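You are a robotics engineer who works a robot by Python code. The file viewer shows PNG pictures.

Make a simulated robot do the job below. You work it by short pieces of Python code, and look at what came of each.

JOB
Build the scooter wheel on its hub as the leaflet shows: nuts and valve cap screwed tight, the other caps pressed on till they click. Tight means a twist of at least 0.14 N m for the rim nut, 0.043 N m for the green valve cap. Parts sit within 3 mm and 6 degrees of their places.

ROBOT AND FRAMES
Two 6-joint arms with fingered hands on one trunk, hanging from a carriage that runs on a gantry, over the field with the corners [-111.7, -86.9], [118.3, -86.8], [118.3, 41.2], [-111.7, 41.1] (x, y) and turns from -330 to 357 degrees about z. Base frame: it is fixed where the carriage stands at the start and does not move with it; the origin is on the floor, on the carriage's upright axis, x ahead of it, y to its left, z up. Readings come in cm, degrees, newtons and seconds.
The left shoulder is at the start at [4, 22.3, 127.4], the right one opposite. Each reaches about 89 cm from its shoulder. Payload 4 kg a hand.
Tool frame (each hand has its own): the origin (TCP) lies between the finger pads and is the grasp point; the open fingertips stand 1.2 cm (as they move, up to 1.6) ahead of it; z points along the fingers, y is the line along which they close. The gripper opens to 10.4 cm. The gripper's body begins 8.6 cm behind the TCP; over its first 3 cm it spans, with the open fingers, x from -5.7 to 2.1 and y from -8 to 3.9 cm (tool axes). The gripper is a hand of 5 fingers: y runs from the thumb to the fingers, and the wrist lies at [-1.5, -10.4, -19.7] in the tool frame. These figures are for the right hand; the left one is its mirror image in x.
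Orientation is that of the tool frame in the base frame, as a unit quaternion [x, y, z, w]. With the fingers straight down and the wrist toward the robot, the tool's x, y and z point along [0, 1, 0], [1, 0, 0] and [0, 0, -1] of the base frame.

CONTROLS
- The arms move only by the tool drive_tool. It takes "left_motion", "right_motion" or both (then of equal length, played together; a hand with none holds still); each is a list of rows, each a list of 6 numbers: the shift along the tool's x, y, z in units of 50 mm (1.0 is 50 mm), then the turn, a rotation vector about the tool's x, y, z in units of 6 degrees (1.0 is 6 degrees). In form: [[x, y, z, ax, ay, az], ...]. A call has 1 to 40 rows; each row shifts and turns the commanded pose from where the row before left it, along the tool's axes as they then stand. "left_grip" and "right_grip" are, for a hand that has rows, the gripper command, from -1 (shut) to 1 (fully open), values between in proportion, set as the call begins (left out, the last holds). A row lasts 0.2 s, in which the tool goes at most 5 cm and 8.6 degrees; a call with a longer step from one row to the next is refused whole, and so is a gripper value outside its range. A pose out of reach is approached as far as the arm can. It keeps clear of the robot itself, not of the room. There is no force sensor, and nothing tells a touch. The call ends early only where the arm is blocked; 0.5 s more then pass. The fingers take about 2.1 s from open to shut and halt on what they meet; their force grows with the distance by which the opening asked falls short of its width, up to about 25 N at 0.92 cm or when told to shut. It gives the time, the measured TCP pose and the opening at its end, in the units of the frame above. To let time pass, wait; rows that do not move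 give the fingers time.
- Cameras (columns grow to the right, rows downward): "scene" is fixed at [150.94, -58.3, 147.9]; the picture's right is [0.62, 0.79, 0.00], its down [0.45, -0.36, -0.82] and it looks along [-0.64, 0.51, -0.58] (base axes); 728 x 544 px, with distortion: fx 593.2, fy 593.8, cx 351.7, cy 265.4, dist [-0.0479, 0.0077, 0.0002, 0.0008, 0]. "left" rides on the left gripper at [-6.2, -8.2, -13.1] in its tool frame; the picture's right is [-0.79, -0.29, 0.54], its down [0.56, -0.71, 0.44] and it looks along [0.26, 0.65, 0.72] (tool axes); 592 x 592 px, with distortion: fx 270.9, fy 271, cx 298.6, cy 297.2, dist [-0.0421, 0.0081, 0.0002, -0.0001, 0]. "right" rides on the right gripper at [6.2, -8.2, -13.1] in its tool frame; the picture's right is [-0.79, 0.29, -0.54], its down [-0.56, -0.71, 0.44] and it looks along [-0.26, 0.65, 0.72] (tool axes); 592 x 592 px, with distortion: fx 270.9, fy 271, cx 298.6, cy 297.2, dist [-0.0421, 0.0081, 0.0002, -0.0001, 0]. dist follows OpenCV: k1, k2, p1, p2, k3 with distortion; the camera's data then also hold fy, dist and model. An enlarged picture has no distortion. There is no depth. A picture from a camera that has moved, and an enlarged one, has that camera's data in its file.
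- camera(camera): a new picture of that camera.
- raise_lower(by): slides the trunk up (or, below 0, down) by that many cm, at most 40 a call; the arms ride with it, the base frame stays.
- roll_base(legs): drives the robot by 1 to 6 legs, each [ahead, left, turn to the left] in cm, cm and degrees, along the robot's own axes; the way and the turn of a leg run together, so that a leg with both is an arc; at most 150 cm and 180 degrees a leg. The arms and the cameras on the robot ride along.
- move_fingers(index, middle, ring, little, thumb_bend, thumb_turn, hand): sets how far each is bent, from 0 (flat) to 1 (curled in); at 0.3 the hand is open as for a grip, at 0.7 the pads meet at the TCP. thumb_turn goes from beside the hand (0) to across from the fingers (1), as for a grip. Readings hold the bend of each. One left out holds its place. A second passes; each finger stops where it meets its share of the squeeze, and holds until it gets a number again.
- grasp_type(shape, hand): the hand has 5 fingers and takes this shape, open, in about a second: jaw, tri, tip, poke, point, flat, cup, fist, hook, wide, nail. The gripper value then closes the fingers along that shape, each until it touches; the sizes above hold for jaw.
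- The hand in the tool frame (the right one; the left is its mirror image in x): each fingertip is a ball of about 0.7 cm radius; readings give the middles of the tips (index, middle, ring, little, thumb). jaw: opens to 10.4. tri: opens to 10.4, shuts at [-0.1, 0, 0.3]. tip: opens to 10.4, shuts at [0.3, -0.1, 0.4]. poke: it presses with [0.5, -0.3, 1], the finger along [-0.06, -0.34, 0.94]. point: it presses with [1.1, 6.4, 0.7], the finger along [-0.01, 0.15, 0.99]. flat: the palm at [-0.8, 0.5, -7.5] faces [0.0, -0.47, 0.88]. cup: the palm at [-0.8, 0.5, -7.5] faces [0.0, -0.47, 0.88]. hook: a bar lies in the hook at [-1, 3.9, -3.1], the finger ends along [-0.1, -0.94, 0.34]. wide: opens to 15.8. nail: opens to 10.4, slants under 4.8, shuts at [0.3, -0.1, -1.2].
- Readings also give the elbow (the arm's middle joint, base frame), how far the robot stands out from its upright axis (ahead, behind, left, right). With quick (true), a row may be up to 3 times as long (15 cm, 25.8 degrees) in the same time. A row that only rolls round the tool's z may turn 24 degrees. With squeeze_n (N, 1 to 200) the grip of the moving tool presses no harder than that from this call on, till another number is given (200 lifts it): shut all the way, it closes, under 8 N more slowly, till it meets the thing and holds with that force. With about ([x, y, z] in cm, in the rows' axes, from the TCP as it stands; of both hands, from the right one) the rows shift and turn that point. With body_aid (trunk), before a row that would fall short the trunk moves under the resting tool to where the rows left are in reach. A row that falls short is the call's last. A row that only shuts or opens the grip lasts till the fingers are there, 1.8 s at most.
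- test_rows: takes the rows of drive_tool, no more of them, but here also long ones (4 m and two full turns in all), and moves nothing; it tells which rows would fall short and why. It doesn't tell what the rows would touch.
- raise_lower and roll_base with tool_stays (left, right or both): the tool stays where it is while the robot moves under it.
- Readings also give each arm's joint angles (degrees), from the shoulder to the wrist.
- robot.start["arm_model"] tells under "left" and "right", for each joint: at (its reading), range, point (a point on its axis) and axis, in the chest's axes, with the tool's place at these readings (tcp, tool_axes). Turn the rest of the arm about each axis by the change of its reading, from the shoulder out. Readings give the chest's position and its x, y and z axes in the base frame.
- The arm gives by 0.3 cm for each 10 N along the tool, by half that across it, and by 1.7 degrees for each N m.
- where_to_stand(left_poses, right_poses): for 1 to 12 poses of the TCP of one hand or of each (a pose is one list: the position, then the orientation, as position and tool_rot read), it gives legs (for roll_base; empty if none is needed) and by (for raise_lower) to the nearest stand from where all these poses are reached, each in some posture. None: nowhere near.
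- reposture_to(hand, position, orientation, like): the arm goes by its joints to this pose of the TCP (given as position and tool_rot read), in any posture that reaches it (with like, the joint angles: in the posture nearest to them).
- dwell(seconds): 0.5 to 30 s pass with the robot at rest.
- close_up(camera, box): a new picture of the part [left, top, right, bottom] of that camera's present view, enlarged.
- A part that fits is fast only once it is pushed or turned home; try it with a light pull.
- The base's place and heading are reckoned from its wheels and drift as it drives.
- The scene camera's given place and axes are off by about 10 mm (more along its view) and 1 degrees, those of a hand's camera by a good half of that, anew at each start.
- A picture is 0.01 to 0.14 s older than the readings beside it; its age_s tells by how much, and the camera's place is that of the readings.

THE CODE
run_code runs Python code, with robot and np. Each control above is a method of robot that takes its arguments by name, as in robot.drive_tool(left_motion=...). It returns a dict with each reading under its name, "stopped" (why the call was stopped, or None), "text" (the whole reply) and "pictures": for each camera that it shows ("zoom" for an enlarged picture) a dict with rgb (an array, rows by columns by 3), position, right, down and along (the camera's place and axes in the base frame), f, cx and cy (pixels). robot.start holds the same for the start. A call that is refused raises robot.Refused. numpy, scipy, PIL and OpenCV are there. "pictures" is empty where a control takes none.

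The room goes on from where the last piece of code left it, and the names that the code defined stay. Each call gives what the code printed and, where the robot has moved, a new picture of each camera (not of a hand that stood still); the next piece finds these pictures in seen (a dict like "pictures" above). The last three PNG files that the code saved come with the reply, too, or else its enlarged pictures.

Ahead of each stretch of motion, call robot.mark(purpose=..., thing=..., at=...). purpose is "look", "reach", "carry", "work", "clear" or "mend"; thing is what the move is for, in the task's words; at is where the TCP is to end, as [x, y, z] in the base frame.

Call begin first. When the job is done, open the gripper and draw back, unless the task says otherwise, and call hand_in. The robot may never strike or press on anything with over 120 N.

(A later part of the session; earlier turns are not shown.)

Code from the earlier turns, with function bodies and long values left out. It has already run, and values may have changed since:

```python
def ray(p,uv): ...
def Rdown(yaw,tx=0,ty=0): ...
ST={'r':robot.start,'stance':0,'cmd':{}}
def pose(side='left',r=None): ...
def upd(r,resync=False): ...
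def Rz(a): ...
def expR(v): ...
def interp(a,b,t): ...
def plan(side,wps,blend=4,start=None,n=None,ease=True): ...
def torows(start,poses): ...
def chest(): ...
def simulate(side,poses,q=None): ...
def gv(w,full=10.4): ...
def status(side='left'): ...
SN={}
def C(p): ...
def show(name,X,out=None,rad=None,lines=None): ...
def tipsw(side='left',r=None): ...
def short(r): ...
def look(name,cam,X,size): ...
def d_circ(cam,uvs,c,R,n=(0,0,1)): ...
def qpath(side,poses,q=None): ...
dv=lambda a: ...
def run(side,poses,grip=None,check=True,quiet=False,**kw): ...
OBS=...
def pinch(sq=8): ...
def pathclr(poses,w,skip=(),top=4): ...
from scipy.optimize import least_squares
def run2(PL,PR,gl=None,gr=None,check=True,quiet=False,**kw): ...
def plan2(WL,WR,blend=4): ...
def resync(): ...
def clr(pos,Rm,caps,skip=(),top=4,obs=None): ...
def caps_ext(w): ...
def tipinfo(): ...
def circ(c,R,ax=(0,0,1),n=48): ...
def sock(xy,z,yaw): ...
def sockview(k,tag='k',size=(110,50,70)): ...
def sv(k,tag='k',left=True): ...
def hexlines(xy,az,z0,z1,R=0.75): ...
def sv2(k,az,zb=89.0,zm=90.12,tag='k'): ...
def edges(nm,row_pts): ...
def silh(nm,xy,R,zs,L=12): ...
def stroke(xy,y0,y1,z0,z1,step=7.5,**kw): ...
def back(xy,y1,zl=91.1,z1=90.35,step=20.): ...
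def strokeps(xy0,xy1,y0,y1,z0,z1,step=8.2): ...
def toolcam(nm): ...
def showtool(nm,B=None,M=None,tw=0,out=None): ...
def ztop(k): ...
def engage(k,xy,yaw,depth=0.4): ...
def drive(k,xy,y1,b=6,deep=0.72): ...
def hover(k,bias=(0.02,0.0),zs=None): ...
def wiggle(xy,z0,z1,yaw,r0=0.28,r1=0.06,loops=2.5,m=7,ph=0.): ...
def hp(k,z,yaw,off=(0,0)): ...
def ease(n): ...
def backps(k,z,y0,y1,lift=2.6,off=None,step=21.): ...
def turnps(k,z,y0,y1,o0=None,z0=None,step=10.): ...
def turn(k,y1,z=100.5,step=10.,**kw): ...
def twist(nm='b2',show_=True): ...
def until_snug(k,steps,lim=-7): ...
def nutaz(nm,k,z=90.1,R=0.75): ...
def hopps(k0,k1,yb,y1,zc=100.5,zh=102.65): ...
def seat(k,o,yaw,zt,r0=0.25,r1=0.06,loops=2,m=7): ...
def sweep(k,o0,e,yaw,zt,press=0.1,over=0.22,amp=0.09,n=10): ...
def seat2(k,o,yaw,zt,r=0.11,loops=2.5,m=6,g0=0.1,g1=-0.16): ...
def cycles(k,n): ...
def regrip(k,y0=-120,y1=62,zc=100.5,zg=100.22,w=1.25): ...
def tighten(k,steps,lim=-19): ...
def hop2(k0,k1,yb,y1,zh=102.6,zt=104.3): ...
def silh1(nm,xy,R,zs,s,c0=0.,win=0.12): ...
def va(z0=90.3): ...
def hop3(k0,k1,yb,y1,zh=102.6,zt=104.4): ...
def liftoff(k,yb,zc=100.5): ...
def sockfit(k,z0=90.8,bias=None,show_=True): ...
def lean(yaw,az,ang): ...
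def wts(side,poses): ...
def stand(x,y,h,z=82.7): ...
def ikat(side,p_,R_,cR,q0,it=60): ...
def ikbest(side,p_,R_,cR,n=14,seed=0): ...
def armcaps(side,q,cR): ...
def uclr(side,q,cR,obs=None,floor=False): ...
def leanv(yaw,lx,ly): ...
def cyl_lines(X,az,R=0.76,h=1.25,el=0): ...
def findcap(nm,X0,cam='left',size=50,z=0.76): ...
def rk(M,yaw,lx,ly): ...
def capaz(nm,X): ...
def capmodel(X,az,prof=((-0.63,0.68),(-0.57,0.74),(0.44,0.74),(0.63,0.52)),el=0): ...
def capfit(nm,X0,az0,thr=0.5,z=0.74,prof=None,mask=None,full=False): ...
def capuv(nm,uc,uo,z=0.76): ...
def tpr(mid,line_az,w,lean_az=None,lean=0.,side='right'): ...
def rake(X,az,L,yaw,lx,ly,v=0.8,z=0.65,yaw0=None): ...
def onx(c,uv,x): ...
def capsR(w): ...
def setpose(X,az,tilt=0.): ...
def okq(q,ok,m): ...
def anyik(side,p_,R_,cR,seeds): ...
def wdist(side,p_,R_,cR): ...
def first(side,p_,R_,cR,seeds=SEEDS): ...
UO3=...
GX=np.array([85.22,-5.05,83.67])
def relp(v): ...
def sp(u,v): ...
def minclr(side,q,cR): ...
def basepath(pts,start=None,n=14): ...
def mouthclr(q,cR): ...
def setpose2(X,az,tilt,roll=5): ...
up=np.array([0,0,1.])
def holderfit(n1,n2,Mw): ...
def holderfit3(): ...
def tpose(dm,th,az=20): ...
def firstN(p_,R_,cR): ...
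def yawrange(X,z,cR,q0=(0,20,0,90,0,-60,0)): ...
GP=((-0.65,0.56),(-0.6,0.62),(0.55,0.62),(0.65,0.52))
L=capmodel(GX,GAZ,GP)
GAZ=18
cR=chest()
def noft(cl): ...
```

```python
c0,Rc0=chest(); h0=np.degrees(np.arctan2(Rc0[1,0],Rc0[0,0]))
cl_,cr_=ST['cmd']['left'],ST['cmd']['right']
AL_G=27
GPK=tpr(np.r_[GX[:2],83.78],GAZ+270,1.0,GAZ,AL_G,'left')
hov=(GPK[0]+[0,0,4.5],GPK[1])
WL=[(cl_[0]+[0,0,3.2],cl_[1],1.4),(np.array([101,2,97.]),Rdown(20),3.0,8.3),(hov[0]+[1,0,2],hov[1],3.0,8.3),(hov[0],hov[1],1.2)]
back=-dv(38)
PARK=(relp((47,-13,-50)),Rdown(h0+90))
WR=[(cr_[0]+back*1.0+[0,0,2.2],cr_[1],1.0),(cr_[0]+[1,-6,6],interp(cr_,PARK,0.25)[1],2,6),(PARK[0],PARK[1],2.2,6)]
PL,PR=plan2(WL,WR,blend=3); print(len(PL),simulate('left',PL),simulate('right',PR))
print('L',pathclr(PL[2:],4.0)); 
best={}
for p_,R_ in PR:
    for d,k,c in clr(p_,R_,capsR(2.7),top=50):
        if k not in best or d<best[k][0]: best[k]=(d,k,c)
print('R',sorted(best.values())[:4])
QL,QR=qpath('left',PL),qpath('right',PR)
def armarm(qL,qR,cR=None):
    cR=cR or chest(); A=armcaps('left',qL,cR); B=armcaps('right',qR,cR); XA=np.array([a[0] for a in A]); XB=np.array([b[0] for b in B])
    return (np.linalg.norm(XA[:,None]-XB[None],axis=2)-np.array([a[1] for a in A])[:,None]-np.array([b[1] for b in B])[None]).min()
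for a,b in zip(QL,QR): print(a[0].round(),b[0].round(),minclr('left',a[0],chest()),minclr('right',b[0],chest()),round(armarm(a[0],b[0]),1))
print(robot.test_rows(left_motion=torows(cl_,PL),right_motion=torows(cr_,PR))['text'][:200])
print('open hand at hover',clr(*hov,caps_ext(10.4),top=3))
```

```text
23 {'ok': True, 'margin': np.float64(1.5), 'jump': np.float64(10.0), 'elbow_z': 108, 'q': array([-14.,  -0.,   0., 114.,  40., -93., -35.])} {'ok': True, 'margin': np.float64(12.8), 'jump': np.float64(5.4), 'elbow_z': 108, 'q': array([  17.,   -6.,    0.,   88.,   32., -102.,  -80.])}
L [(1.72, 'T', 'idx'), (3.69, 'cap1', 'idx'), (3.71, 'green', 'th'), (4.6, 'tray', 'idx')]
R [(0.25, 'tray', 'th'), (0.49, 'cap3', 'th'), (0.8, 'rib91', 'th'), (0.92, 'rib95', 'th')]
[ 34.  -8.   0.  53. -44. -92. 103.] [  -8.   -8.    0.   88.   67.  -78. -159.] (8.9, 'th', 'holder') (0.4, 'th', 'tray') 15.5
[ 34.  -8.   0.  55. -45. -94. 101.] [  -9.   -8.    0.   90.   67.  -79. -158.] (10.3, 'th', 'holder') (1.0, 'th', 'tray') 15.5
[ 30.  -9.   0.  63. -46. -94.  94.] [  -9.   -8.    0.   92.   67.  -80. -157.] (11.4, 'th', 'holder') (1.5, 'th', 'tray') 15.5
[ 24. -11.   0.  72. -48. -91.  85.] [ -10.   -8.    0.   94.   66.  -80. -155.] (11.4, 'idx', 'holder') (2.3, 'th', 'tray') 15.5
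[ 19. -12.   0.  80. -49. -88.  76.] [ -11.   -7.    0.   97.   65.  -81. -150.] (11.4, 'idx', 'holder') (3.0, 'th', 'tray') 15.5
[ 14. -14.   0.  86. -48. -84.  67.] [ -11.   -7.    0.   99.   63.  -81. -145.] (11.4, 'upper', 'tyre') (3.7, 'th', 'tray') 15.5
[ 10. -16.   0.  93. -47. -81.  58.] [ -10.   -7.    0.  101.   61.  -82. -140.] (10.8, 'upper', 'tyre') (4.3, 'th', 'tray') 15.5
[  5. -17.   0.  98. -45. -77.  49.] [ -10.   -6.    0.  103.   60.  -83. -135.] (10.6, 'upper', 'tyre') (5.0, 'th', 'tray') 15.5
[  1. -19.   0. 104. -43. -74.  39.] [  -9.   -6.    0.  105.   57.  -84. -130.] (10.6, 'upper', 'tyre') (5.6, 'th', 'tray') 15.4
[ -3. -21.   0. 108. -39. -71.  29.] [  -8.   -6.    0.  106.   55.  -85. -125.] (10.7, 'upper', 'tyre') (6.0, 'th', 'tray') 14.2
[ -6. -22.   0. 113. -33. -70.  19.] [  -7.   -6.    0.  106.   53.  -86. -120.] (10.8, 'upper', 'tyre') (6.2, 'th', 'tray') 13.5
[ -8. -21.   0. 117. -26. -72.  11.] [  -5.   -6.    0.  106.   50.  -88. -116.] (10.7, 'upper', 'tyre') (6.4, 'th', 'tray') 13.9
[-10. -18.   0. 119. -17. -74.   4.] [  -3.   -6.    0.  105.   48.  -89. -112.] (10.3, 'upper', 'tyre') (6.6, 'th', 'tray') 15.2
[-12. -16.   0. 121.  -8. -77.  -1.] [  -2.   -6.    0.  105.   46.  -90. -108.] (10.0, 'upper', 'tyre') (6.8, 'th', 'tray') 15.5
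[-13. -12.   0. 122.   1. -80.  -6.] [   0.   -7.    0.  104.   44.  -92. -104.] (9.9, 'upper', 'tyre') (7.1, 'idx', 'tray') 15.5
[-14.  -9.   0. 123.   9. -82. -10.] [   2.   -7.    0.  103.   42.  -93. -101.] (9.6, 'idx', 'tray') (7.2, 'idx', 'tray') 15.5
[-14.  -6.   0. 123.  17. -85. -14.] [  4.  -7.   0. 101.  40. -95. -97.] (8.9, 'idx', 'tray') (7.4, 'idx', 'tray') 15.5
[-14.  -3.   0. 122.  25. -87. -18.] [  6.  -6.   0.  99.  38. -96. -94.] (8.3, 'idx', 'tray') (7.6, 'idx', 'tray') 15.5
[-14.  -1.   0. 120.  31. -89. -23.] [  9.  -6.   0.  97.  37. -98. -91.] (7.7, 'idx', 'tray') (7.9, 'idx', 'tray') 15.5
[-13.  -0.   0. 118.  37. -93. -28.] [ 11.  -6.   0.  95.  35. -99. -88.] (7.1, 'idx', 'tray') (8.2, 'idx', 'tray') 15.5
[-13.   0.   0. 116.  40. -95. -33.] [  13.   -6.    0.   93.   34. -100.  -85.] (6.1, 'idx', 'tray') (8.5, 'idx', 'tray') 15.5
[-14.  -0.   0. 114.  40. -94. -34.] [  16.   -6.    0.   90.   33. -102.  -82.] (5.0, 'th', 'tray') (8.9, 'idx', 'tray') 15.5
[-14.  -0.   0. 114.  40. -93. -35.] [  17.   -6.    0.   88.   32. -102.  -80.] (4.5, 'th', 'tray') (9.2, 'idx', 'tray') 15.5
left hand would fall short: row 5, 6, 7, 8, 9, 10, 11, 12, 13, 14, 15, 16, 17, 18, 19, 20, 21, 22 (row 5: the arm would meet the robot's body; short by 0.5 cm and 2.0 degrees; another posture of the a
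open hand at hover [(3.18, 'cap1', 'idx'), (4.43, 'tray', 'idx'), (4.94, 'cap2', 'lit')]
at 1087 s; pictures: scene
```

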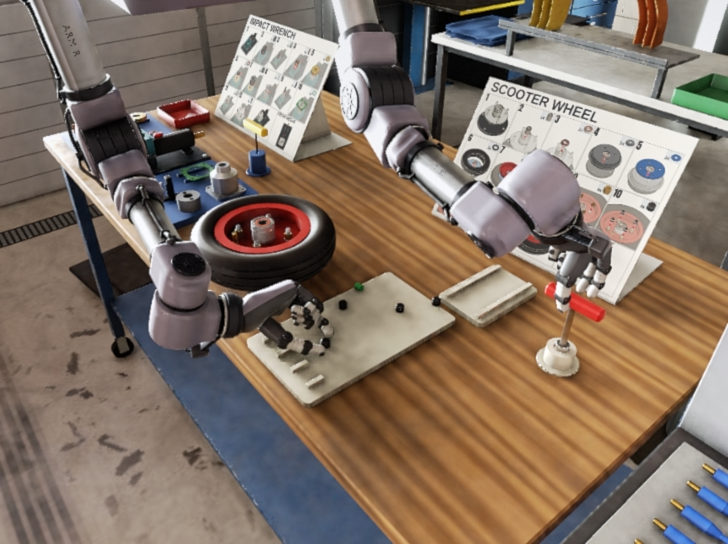

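```python
WL=[(cl_[0]+[0,0.2,3.2],cl_[1],1.4),(np.array([110,12.5,99.]),Rdown(52),3.0,8.3),(np.array([98,11.5,96.5]),Rdown(0),3.0,8.3),(hov[0]+[1.5,2,2],hov[1],3.0,8.3),(hov[0],hov[1],1.4)]
PL,PR=plan2(WL,WR,blend=5); print(len(PL),simulate('left',PL),simulate('right',PR))
print('L',pathclr(PL[2:],4.0)); 
QL,QR=qpath('left',PL),qpath('right',PR)
for a,b,p_ in zip(QL,QR,PL): print(p_[0].round(1),a[0].round(),minclr('left',a[0],chest()),round(armarm(a[0],b[0]),1))
print(robot.test_rows(left_motion=torows(cl_,PL),right_motion=torows(cr_,PR))['text'][:200])
```

```text
24 {'ok': True, 'margin': np.float64(15.0), 'jump': np.float64(9.9), 'elbow_z': 108, 'q': array([-14.,  -0.,   0., 114.,  40., -93., -35.])} {'ok': True, 'margin': np.float64(12.8), 'jump': np.float64(5.1), 'elbow_z': 108, 'q': array([  17.,   -6.,    0.,   88.,   32., -102.,  -80.])}
L [(2.18, 'T', 'th'), (3.69, 'cap1', 'idx'), (3.71, 'green', 'th'), (4.6, 'tray', 'idx')]
[117.2   8.6  95.2] [ 34.  -8.   0.  53. -44. -92. 103.] (8.9, 'th', 'holder') 15.5
[117.2   8.7  96.6] [ 34.  -8.   0.  55. -44. -94. 101.] (10.3, 'th', 'holder') 15.5
[116.3   9.2  97.9] [ 31.  -8.   0.  63. -45. -94.  93.] (11.4, 'mid', 'leaf1') 15.5
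[114.8  10.   98.2] [ 25.  -7.   0.  72. -44. -92.  83.] (10.8, 'mid', 'leaf1') 15.5
[113.3  10.8  98.4] [ 21.  -7.   0.  80. -43. -90.  74.] (10.1, 'ring', 'leaf1') 15.5
[111.8  11.5  98.6] [ 17.  -6.   0.  87. -40. -88.  65.] (9.4, 'ring', 'leaf1') 15.5
[110.2  12.   98.7] [ 12.  -5.   0.  94. -36. -86.  56.] (9.0, 'ring', 'leaf1') 15.5
[108.5  12.2  98.6] [  8.  -3.   0. 100. -32. -84.  48.] (8.7, 'ring', 'leaf1') 15.5
[106.7  12.2  98.3] [  4.  -2.   0. 106. -27. -82.  41.] (8.5, 'ring', 'leaf1') 15.5
[104.8  12.1  97.9] [ -1.  -1.   0. 111. -22. -79.  34.] (8.3, 'lit', 'leaf1') 15.5
[103.   11.9  97.5] [ -5.   1.   0. 115. -16. -77.  27.] (8.2, 'lit', 'leaf1') 15.5
[101.2  11.8  97.2] [ -9.   3.   0. 119. -10. -75.  21.] (8.1, 'lit', 'leaf1') 15.5
[99.4 11.3 96.7] [-13.   6.   0. 122.  -3. -74.  16.] (8.3, 'lit', 'leaf1') 15.5
[97.7 10.3 96.1] [-16.   9.   0. 125.   4. -73.  10.] (8.9, 'lit', 'leaf1') 15.5
[96.1  8.9 95.4] [-18.  10.   0. 126.  12. -73.   5.] (10.0, 'lit', 'leaf1') 15.5
[94.7  7.  94.7] [-18.  11.   0. 126.  19. -75.  -0.] (10.9, 'fore', 'leaf1b') 15.5
[93.3  5.1 93.9] [-18.  12.   0. 126.  26. -77.  -6.] (9.9, 'idx', 'tray') 15.5
[91.9  3.3 93.1] [-17.  11.   0. 124.  32. -80. -12.] (9.0, 'idx', 'tray') 15.5
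[90.5  1.4 92.3] [-16.  10.   0. 122.  38. -83. -18.] (8.2, 'idx', 'tray') 15.5
[89.1 -0.5 91.5] [-15.   8.   0. 120.  42. -88. -23.] (7.5, 'idx', 'tray') 15.5
[87.7 -2.5 90.7] [-13.   6.   0. 117.  44. -92. -29.] (6.7, 'idx', 'tray') 15.5
[86.7 -3.8 89.7] [-13.   3.   0. 115.  43. -94. -33.] (5.8, 'th', 'tray') 15.5
[86.1 -4.6 88.9] [-14.   1.   0. 114.  41. -93. -34.] (4.9, 'th', 'tray') 15.5
[85.8 -5.1 88.5] [-14.  -0.   0. 114.  40. -93. -35.] (4.5, 'th', 'tray') 15.5
every row is in reach
left fingertips at the last pose, as now bent (base frame): [[86.6, -7.9, 88.3], [87.9, -6.9, 87.5], [89.6, -2.0, 92.3], [90.8, -0.8, 92.3], [84.1, -2.7, 88.5]]
right fingertips
at 1087 s; pictures: scene
```

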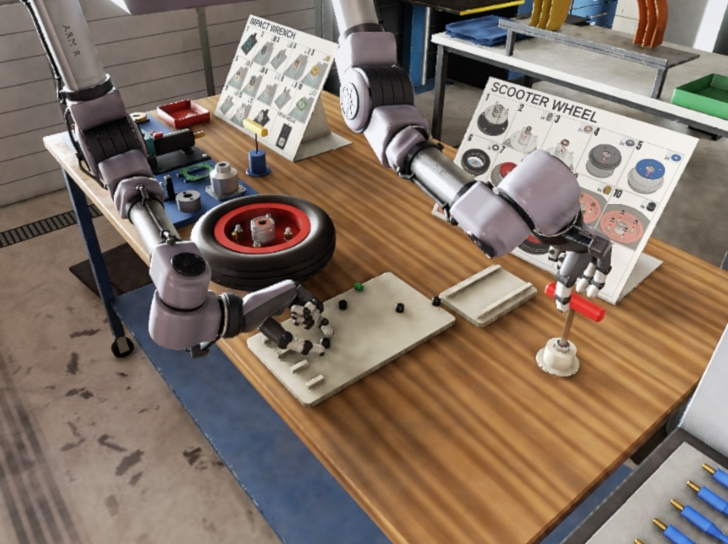

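```python
robot.mark(purpose='mend',thing='green valve cap',at=list(map(float,GPK[0])))
r=run2(PL,PR)
if not r.get('stopped') and not short(r):
    r=robot.grasp_type(shape='tip',hand='left'); upd(r); resync(); status('left')
look('g1','scene',GX,34); look('g3','left',GX,50); L=capmodel(GX,GAZ,GP); show('g3',[GX],out='g3o',lines=[L[1],L[-1]]); look('g2','right',GX,40); show('g2',[GX],out='g2o',lines=[L[1],L[-1]])
```

```text
left t 1092.5 pos [85.62 -5.1  88.47] yaw -56.2 dev [-0.15 -0.04 -0.02] rot dev [ 0.04 -0.35 -0.07] w 4.05 q [-14.  -0.   0. 114.  40. -93. -36.] chest z 142.19
right t 1092.5 pos [101.46 -33.44  92.24] yaw 83.8 dev [0.03 0.   0.05] rot dev [-0.12 -0.11  0.29] w 2.71 q [  17.   -6.    0.   88.   32. -102.  -81.] chest z 142.19
left t 1093.4 pos [85.64 -5.09 88.48] yaw -56.2 dev [-0.18 -0.06 -0.13] rot dev [ 0.01 -0.35 -0.08] w 9.45 q [-14.  -0.   0. 114.  40. -93. -36.] chest z 142.19
at 1094 s; pictures: scene, right, left, g3o.png, g2.png, g2o.png
```

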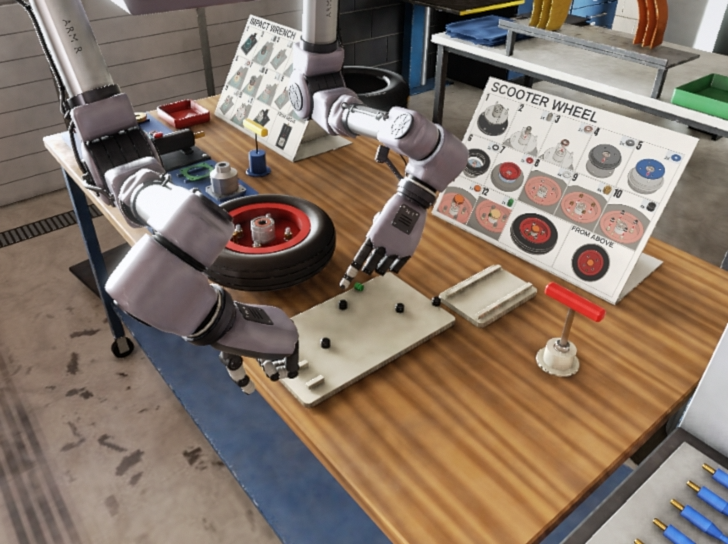

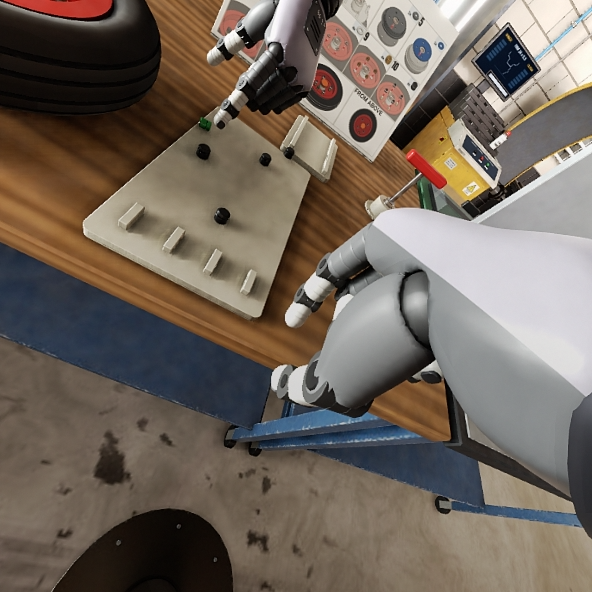

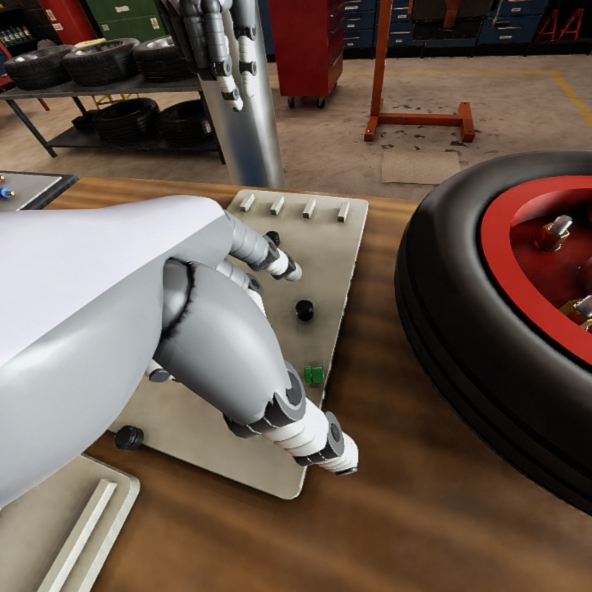

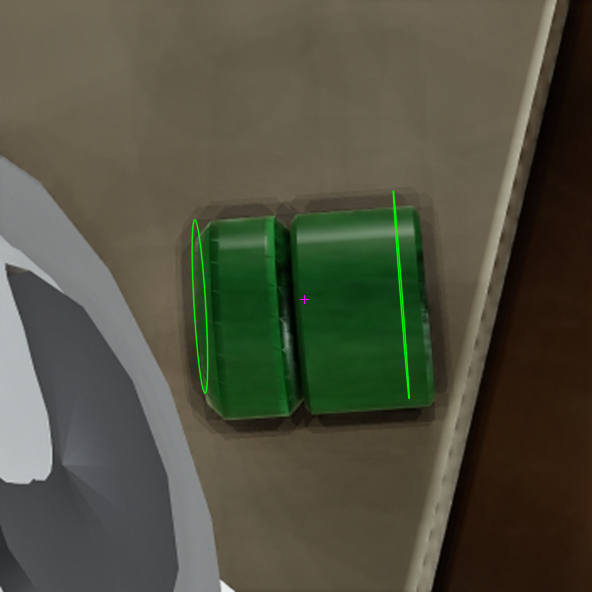

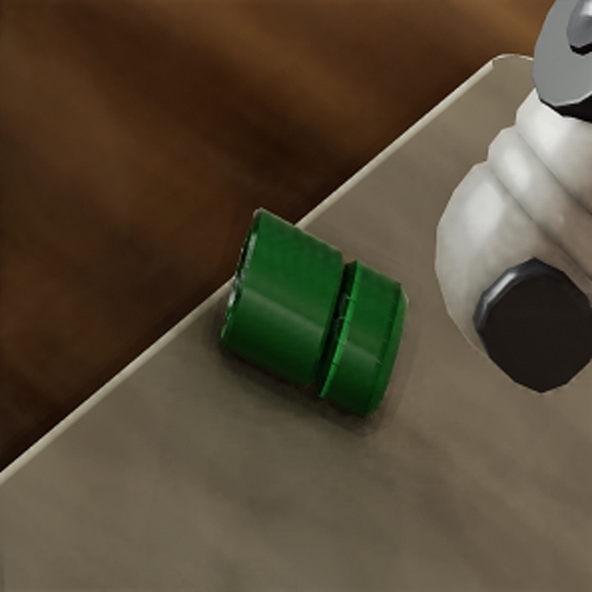

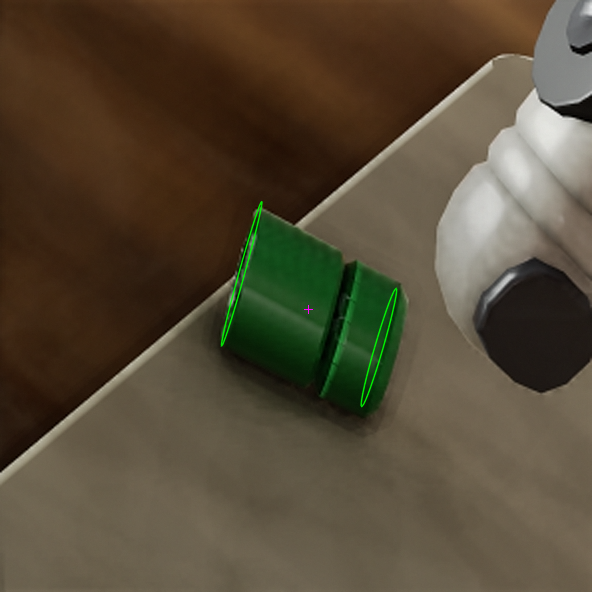

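```python
GX=np.array([85.14,-5.0,83.63]); GP=((-0.69,0.55),(-0.64,0.6),(0.58,0.6),(0.69,0.5))
GPK=tpr(np.r_[GX[:2],83.80],GAZ+270,1.0,GAZ,AL_G,'left')
c_=ST['cmd']['left']; g_=(GPK[0]+[0.05,0,0],GPK[1])
run('left',[interp(c_,g_,t) for t in (0.05,0.14,0.28,0.45,0.62,0.78,0.9,0.97,1.0)],grip=gv(2.3))
tw=np.array(tipsw('left'))[[0,4]]; print(tw.round(2),tw.mean(0)-GX)
L=capmodel(GX,GAZ,GP)
look('g3','left',GX,70); show('g3',[GX,*tw],out='g3o',rad=0.65,lines=[L[1],L[-1]]); look('g2','right',GX,50); show('g2',[GX,*tw],out='g2o',rad=0.65,lines=[L[1],L[-1]]); look('g1','scene',GX,40)
```

```text
left t 1096.0 pos [85.75 -5.1  84.11] yaw -56.2 dev [ 0.01 -0.09  0.1 ] rot dev [ 0.04 -0.35 -0.07] w 1.95 q [-13.  -0.   0. 105.  40. -87. -41.] chest z 142.2
[[85.95 -6.87 83.96]
 [84.54 -3.71 84.12]] [ 0.11 -0.29  0.41]
at 1096 s; pictures: scene, left, g2.png, g2o.png, g1.png
```

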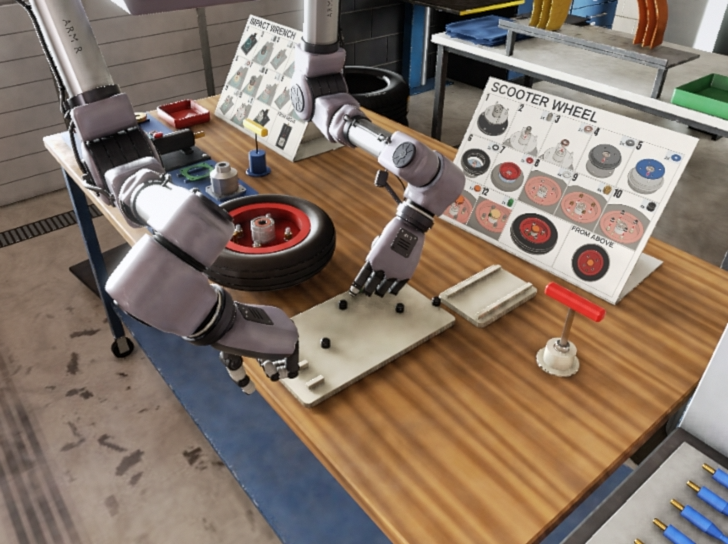

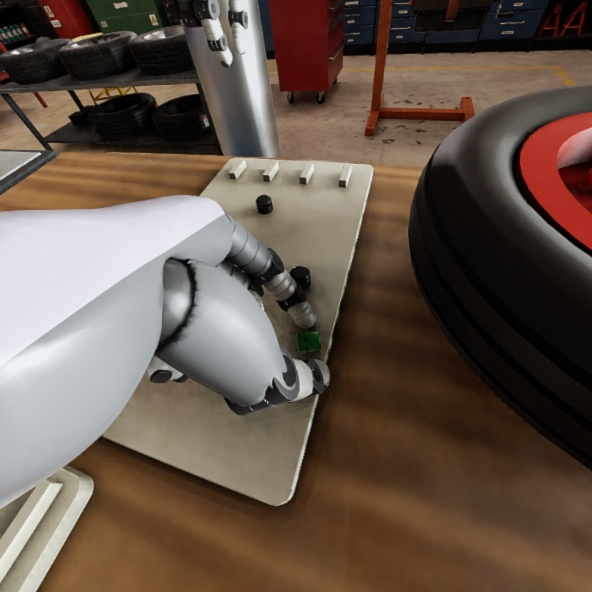

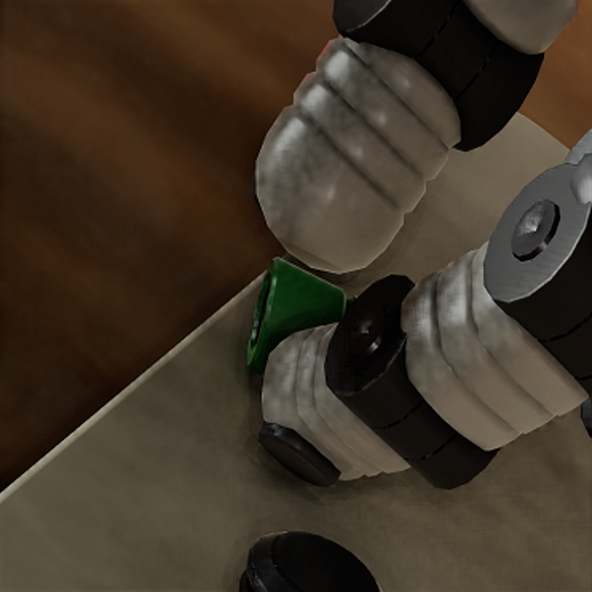

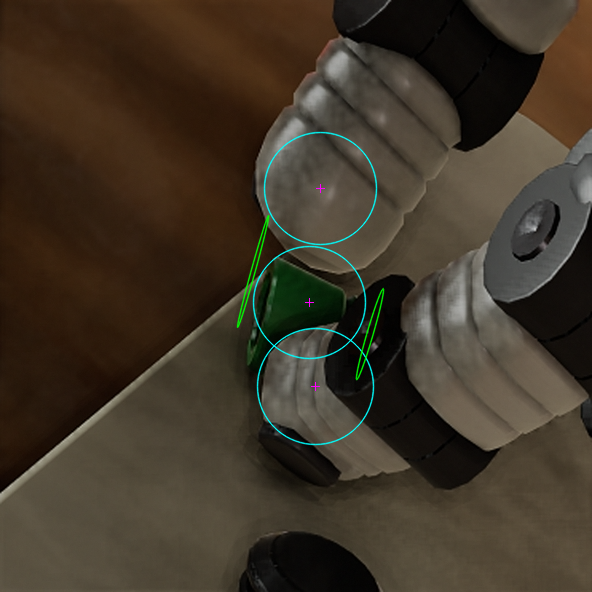

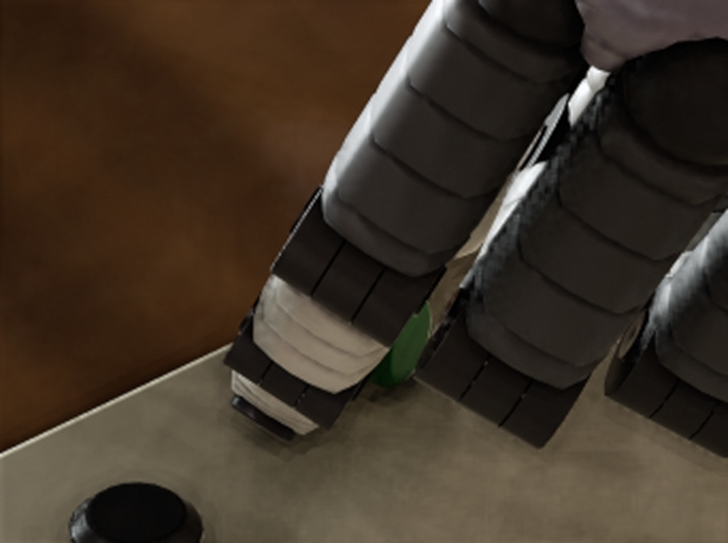

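```python
print(ST['r']['left_fingertips'])
look('g3','left',GX,70); show('g3',[GX,*tw],out='g3o',rad=0.65,lines=[L[1],L[-1]])
im=SN['g3']['rgb'].astype(float); m=((im[...,1]>1.5*im[...,0])&(im[...,1]>1.5*im[...,2])&(im[...,1]>12)).astype(np.uint8)
X,az=capfit('g3',GX,GAZ,z=83.63,prof=GP,mask=m)
```

```text
[[-0.72, 1.59, 0.39], [0.92, -0.35, -4.75], [2.6, -0.71, -5.62], [4.23, -1.05, -6.2], [-0.15, -1.82, 0.22]]
g3 cap [85.47 -5.48 83.63] az 22 res 2.0
at 1096 s; pictures: g3o.png, g3.png
```

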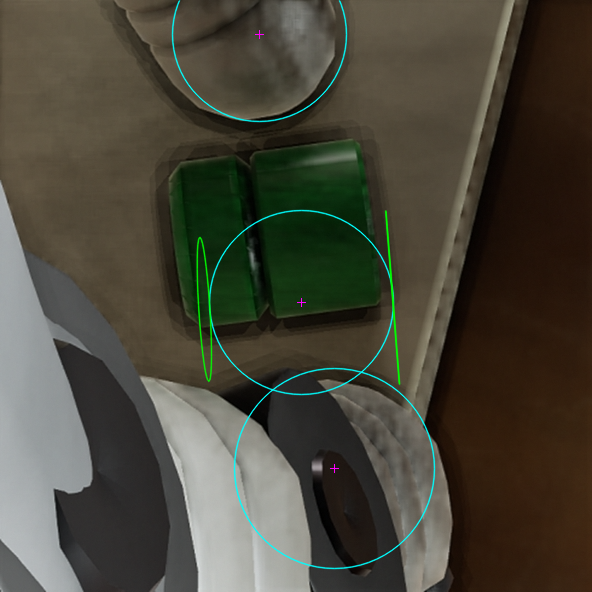

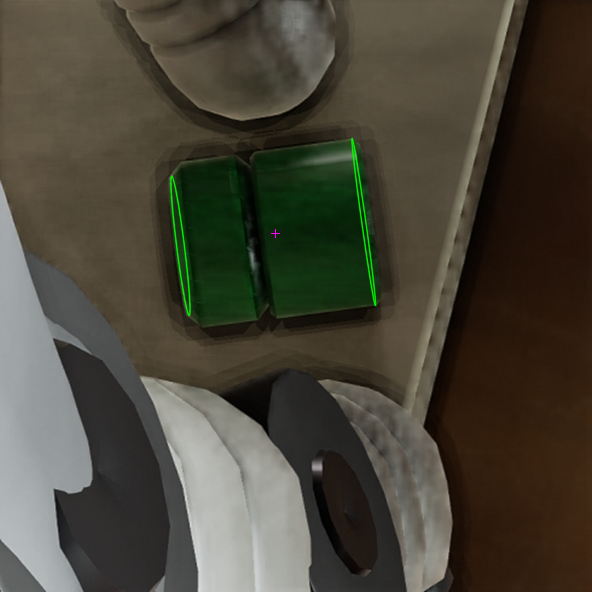

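```python
c_=ST['cmd']['left']
run('left',[(c_[0]+0.12*dv(22)+0.15*dv(292)+[0,0,-0.2],Rz(2)@c_[1])])
tw=np.array(tipsw('left'))[[0,4]]; print(tw.round(2))
pinch(7); tipinfo()
tw=np.array(tipsw('left'))[[0,4]]; X=tw.mean(0)
look('g3','left',X,70); show('g3',[*tw],out='g3o',rad=0.65); look('g2','right',X,50); look('g1','scene',X,40)
```

```text
left t 1096.9 pos [86.08 -5.17 84.01] yaw -54.0 dev [ 0.17 -0.06  0.2 ] rot dev [ 0.11 -0.01  0.11] w 2.54 q [-14.  -0.   0. 105.  40. -85. -39.] chest z 142.19
[[86.44 -7.01 83.81]
 [84.57 -3.5  83.93]]
left t 1097.6 pos [85.94 -4.95 83.91] yaw -54.0 dev [0.03 0.16 0.1 ] rot dev [0.45 0.1  0.14] w 1.98 q [-14.  -0.   0. 105.  40. -85. -39.] chest z 142.18
tips [-0.62, 0.92, 0.29] [-0.21, -1.41, 0.21]
tips [[-0.62, 0.92, 0.29], [-0.21, -1.41, 0.21]] dist 2.37 z [83.85 83.94]
at 1098 s; pictures: scene, g3o.png, g2.png, g1.png
```

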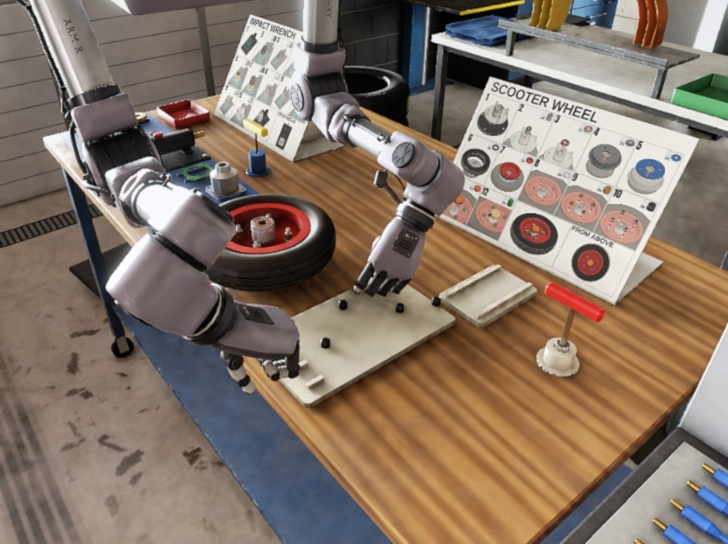

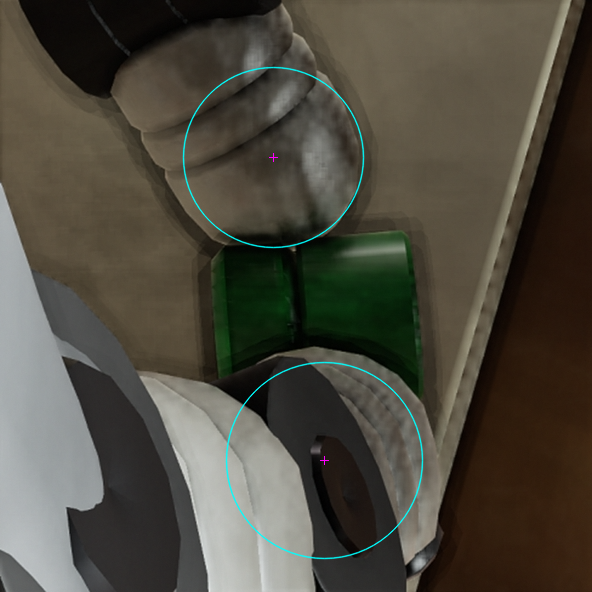

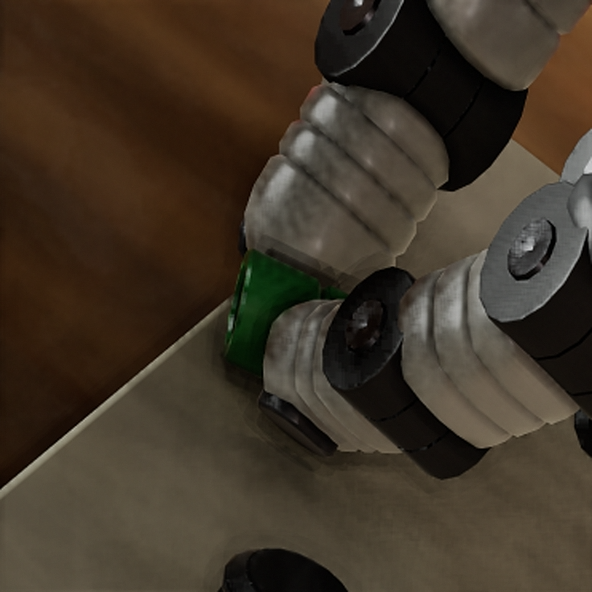

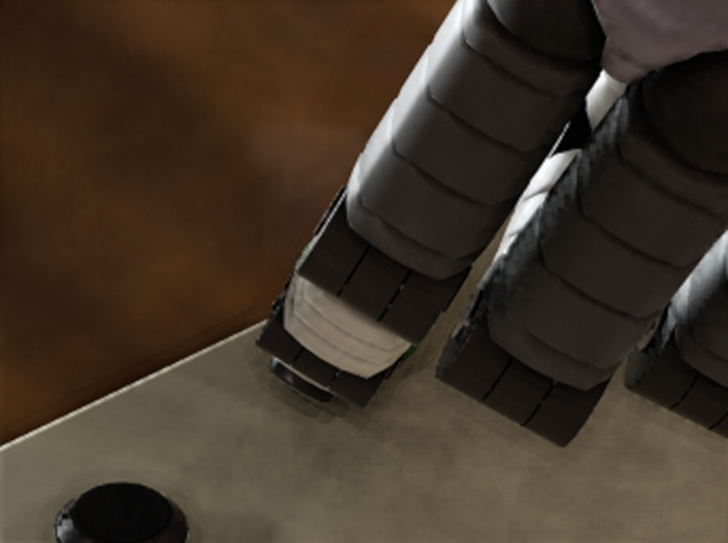

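```python
c_=ST['cmd']['left']
run('left',[(c_[0]+[0,0,z],c_[1]) for z in (0.4,1.0,1.7,2.2)]); tipinfo()
tw=np.array(tipsw('left'))[[0,4]]; X=tw.mean(0)
look('g3','left',X,70); show('g3',[*tw],out='g3o',rad=0.65); look('g2','right',X,50); look('g1','scene',X,60)
```

```text
left t 1098.9 pos [85.86 -5.05 86.  ] yaw -54.0 dev [-0.05  0.06 -0.01] rot dev [ 0.04 -0.15  0.14] w 1.31 q [-14.   0.   0. 109.  40. -88. -36.] chest z 142.19
tips [[-0.64, 1.06, 0.31], [-0.04, -1.16, 0.19]] dist 2.30 z [85.93 85.94]
at 1099 s; pictures: scene, left, g3o.png, g2.png, g1.png
```

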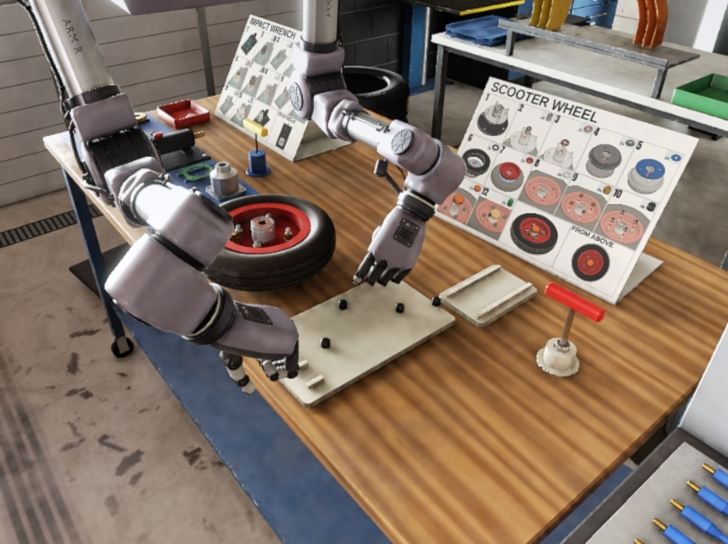

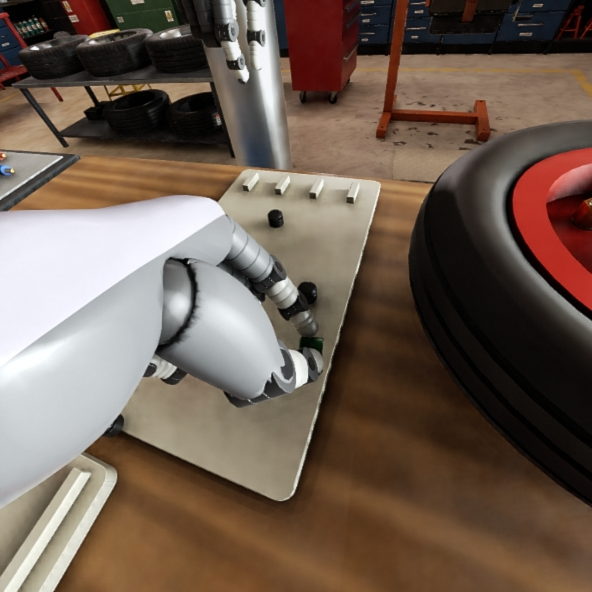

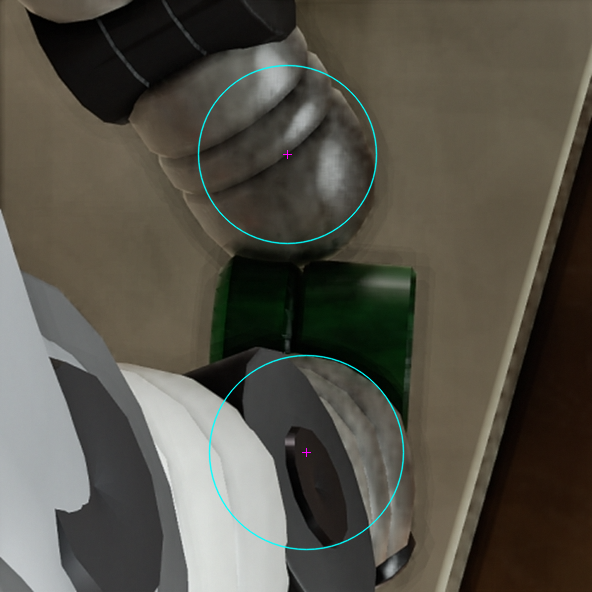

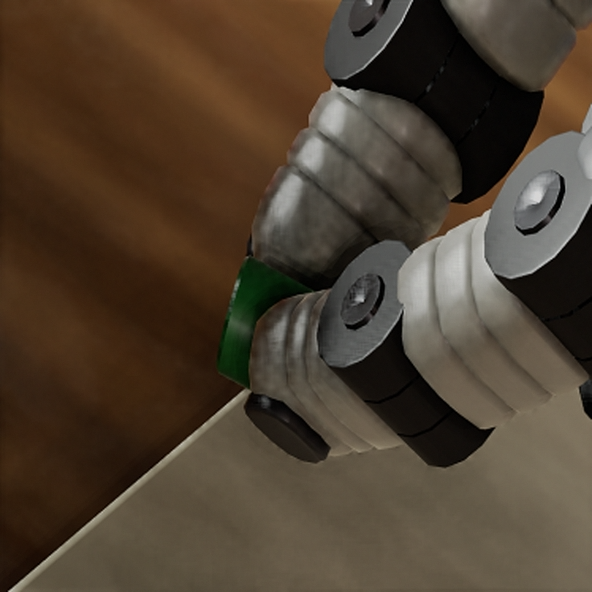

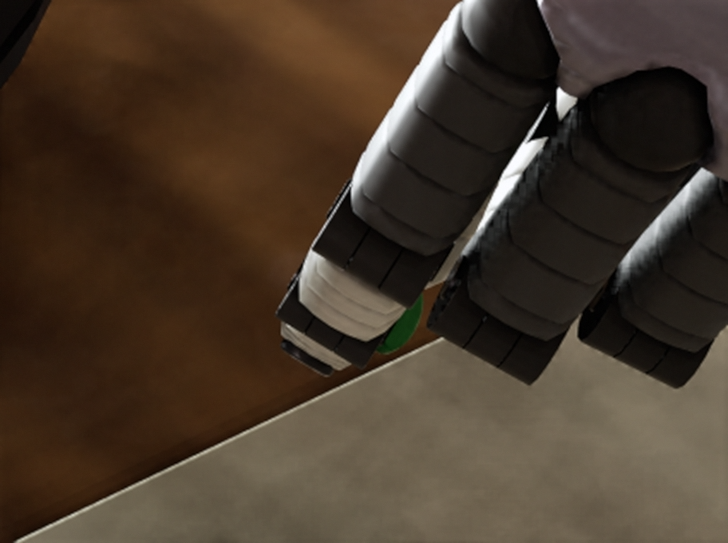

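```python
def axv(az,el): return dv(az)*np.cos(np.radians(el))+np.array([0,0,np.sin(np.radians(el))])
def d_side(c,uvs,X,a,R):
    out=[]
    for uv in uvs:
        o,d=ray(c,np.array(uv,float)); n=np.cross(d,a); n/=np.linalg.norm(n); out.append((abs((X-o)@n)-R)*c['f']/((X-o)@c['along']))
    return out
def cylfit(rings,sides,X0,a0,R=0.6,pw=0.05):
    e1=np.cross(a0,[0.3,0.2,0.9]); e1/=np.linalg.norm(e1); e2=np.cross(a0,e1)
    def ax(v): a=a0+np.radians(v[3])*e1+np.radians(v[4])*e2; return a/np.linalg.norm(a)
    def res(v):
        a=ax(v); r=[d_circ(C(SN[nm]),np.array(U,float),v[:3]+h*a,Rr,a) for nm,(h,Rr),U in rings]+[d_side(C(SN[nm]),U,v[:3],a,R) for nm,U in sides]
        return np.r_[np.concatenate(r),v[3:]*pw,(v[:3]-X0)*2]
    s=least_squares(res,np.r_[X0,0,0],loss='soft_l1',f_scale=2); a=ax(s.x); print('cyl',s.x[:3].round(2),a.round(3),s.fun.round(0)); return s.x[:3],a
Xg,ag=cylfit([('g3',(-0.66,0.6),[(414,270),(413,340),(409,420)]),('g3',(0.58,0.6),[(232,259),(223,340)]),('g2',(-0.66,0.6),[(247,259),(218,371)]),('g1',(0.69,0.5),[(421,297),(421,320),(402,345),(383,352)])],
 [('g3',[(330,262),(400,266),(260,258)]),('g2',[(260,264),(300,287),(230,380),(247,389)])],X-[0,0,0.15],axv(13,0))
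print('az',np.degrees(np.arctan2(ag[1],ag[0])),'el',np.degrees(np.arcsin(ag[2])),'rel tips',Xg-X,(Xg-X)@ag)
for nm in ('g3','g2','g1'): show(nm,[Xg],out=nm+'o',lines=[circ(Xg+h*ag,R_,ag) for h,R_ in GP[1:]])
```

```text
cyl [85.36 -5.16 85.39] [ 0.98  0.2  -0.02] [ 1. -0.  2.  3. -2.  9. 20. -2.  0. -2.  1. -0.  0. -1. -2.  1. -1. -2.  0.  0. -0.  0. -1.]
az 11.452973864052483 el -0.9629880292852172 rel tips [-0.13  0.09 -0.54] -0.09771490914749481
at 1099 s; pictures: g3o.png, g2o.png, g1o.png
```

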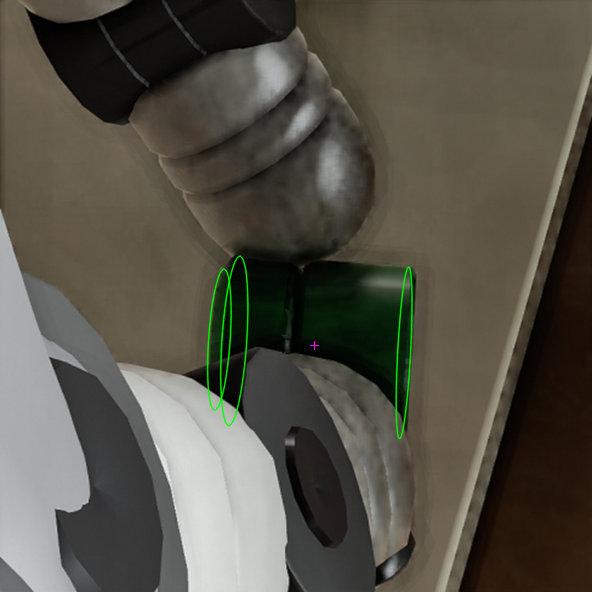

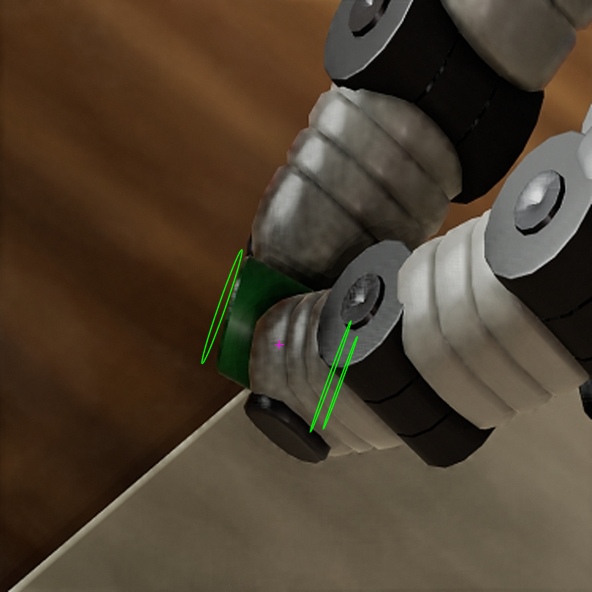

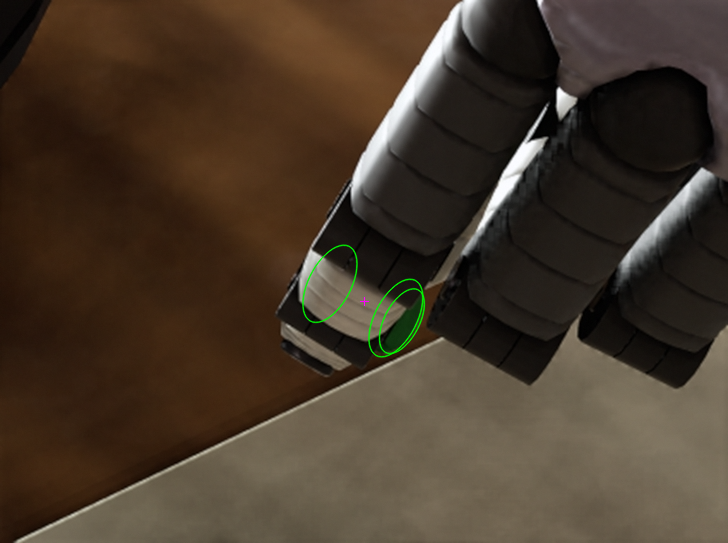

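```python
pL,RL=pose('left'); Xg2=Xg+[0.03,-0.02,0.12]; CLg=RL.T@(Xg2-pL); ALg=RL.T@ag; print(CLg,ALg)
def setposeG(XY,az,tilt,roll,gap=0.0,zs=83.03,CL=None,AL=None,h=0.69,Rr=0.55):
    CL=CLg if CL is None else CL; AL=ALg if AL is None else AL
    z=np.array([0,0,1.]); z-=AL*(z@AL); z/=np.linalg.norm(z); T_=np.c_[z,np.cross(AL,z),AL]
    Wd=expR(np.radians(roll)*dv(az))@expR(np.radians(tilt)*dv(az+90))@np.c_[dv(az),dv(az+90),[0,0,1.]]
    R_=Wd@T_.T; a=R_@AL; zc=zs+gap+h*a[2]+Rr*np.hypot(a[0],a[1]); return np.r_[XY,zc]-R_@CL,R_
Tl=np.array(ST['r']['left_fingertips'])[[0,4]]
for XY,az in [((89,-1.5),-8),((89.5,-2),-12),((89.5,-2),-18),((90,-6),-20)]:
  for roll in (6,):
    g_=setposeG(XY,az,17,roll); print(XY,az,roll,firstN(*g_,chest()),'tips z',[float((g_[0]+g_[1]@t)[2].round(2)) for t in Tl],clr(*g_,caps_ext(2.2),skip=('green',),top=4))
```

```text
[-0.18 -0.13  0.65] [ 0.81  0.42 -0.42]
(89, -1.5) -8 6 [ -36.    5.    0.  111.   75.  -32. -131.] tips z [84.05, 84.01] [(-0.05, 'tray', 'th'), (0.95, 'table', 'th'), (2.85, 'tyre', 'idx'), (3.46, 'cap2', 'idx')]
(89.5, -2) -12 6 [ -34.    6.    0.  110.   76.  -35. -132.] tips z [84.05, 84.01] [(-0.05, 'tray', 'th'), (0.95, 'table', 'th'), (3.09, 'tyre', 'idx'), (3.15, 'cap2', 'idx')]
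(89.5, -2) -18 6 [ -32.    9.    0.  109.   79.  -40. -134.] tips z [84.05, 84.01] [(-0.05, 'tray', 'th'), (0.95, 'table', 'th'), (3.26, 'tyre', 'idx'), (3.34, 'cap2', 'idx')]
(90, -6) -20 6 [ -30.    2.    0.  109.   71.  -45. -133.] tips z [84.05, 84.01] [(-0.05, 'tray', 'th'), (0.58, 'cap1', 'idx'), (0.95, 'table', 'th'), (1.98, 'tyre', 'idx')]
at 1099 s; pictures: none, as the robot has not moved
```

```python
GS=setposeG((89.5,-2),-15,17,6,gap=0.0); c_=ST['cmd']['left']
hv=(GS[0]+[0,0,0.5],GS[1])
mid=interp(c_,hv,0.55); mid=(mid[0]+[0.5,0.8,1.0],mid[1])
PL=plan('left',[(mid[0],mid[1],1.5,8.3),(hv[0],hv[1],1.0,8.3)],blend=6); print(len(PL),simulate('left',PL),pathclr(PL,1.1,skip=('green',)))
print([q.round().tolist() for q,ok in qpath('left',PL)]); print(min(minclr('left',q,chest()) for q,ok in qpath('left',PL)))
if pathclr(PL,1.1,skip=('green',))[0][0]>0.3:
    run('left',PL); tipinfo()
    pL,RL=pose('left'); X=pL+RL@CLg; a=RL@ALg
    for nm,cam,s in (('g3','left',70),('g2','right',50),('g1','scene',40)):
        look(nm,cam,X,s); show(nm,[X],lines=[circ(X+h*a,R_,a) for h,R_ in (GP[0],GP[-1])]+[circ(np.r_[X[:2],83.03],0.6,up)])
```

```text
11 {'ok': True, 'margin': np.float64(22.2), 'jump': np.float64(14.6), 'elbow_z': 108, 'q': array([ -34.,    8.,    0.,  111.,   76.,  -38., -132.])} [(0.58, 'tray', 'th'), (1.58, 'table', 'th'), (2.78, 'cap1', 'idx'), (2.91, 'cap2', 'lit')]
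[[-15.0, -0.0, 0.0, 111.0, 39.0, -86.0, -40.0], [-18.0, -1.0, 0.0, 113.0, 38.0, -82.0, -46.0], [-21.0, -1.0, 0.0, 115.0, 38.0, -77.0, -53.0], [-23.0, -1.0, 0.0, 117.0, 38.0, -72.0, -60.0], [-26.0, -0.0, 0.0, 118.0, 39.0, -67.0, -68.0], [-28.0, 1.0, 0.0, 118.0, 42.0, -61.0, -76.0], [-30.0, 1.0, 0.0, 118.0, 46.0, -55.0, -86.0], [-32.0, 3.0, 0.0, 117.0, 52.0, -49.0, -96.0], [-33.0, 4.0, 0.0, 115.0, 59.0, -43.0, -109.0], [-34.0, 6.0, 0.0, 113.0, 70.0, -39.0, -123.0], [-34.0, 8.0, 0.0, 111.0, 76.0, -38.0, -132.0]]
(0.6, 'th', 'tray')
cmd resync [-0.19  0.03  0.08] [0.02 0.04 0.05]
left t 1101.6 pos [89.17 -2.08 84.88] yaw -86.6 dev [ 0.21 -0.11 -0.14] rot dev [ 0.09 -0.12 -0.03] w 0.75 q [ -34.    8.    0.  111.   77.  -37. -132.] chest z 142.19
tips [[-0.62, 0.97, 0.44], [0.01, -1.08, 0.25]] dist 2.15 z [84.39 84.46]
at 1103 s; pictures: scene, left, g3.png, g2.png, g1.png
```

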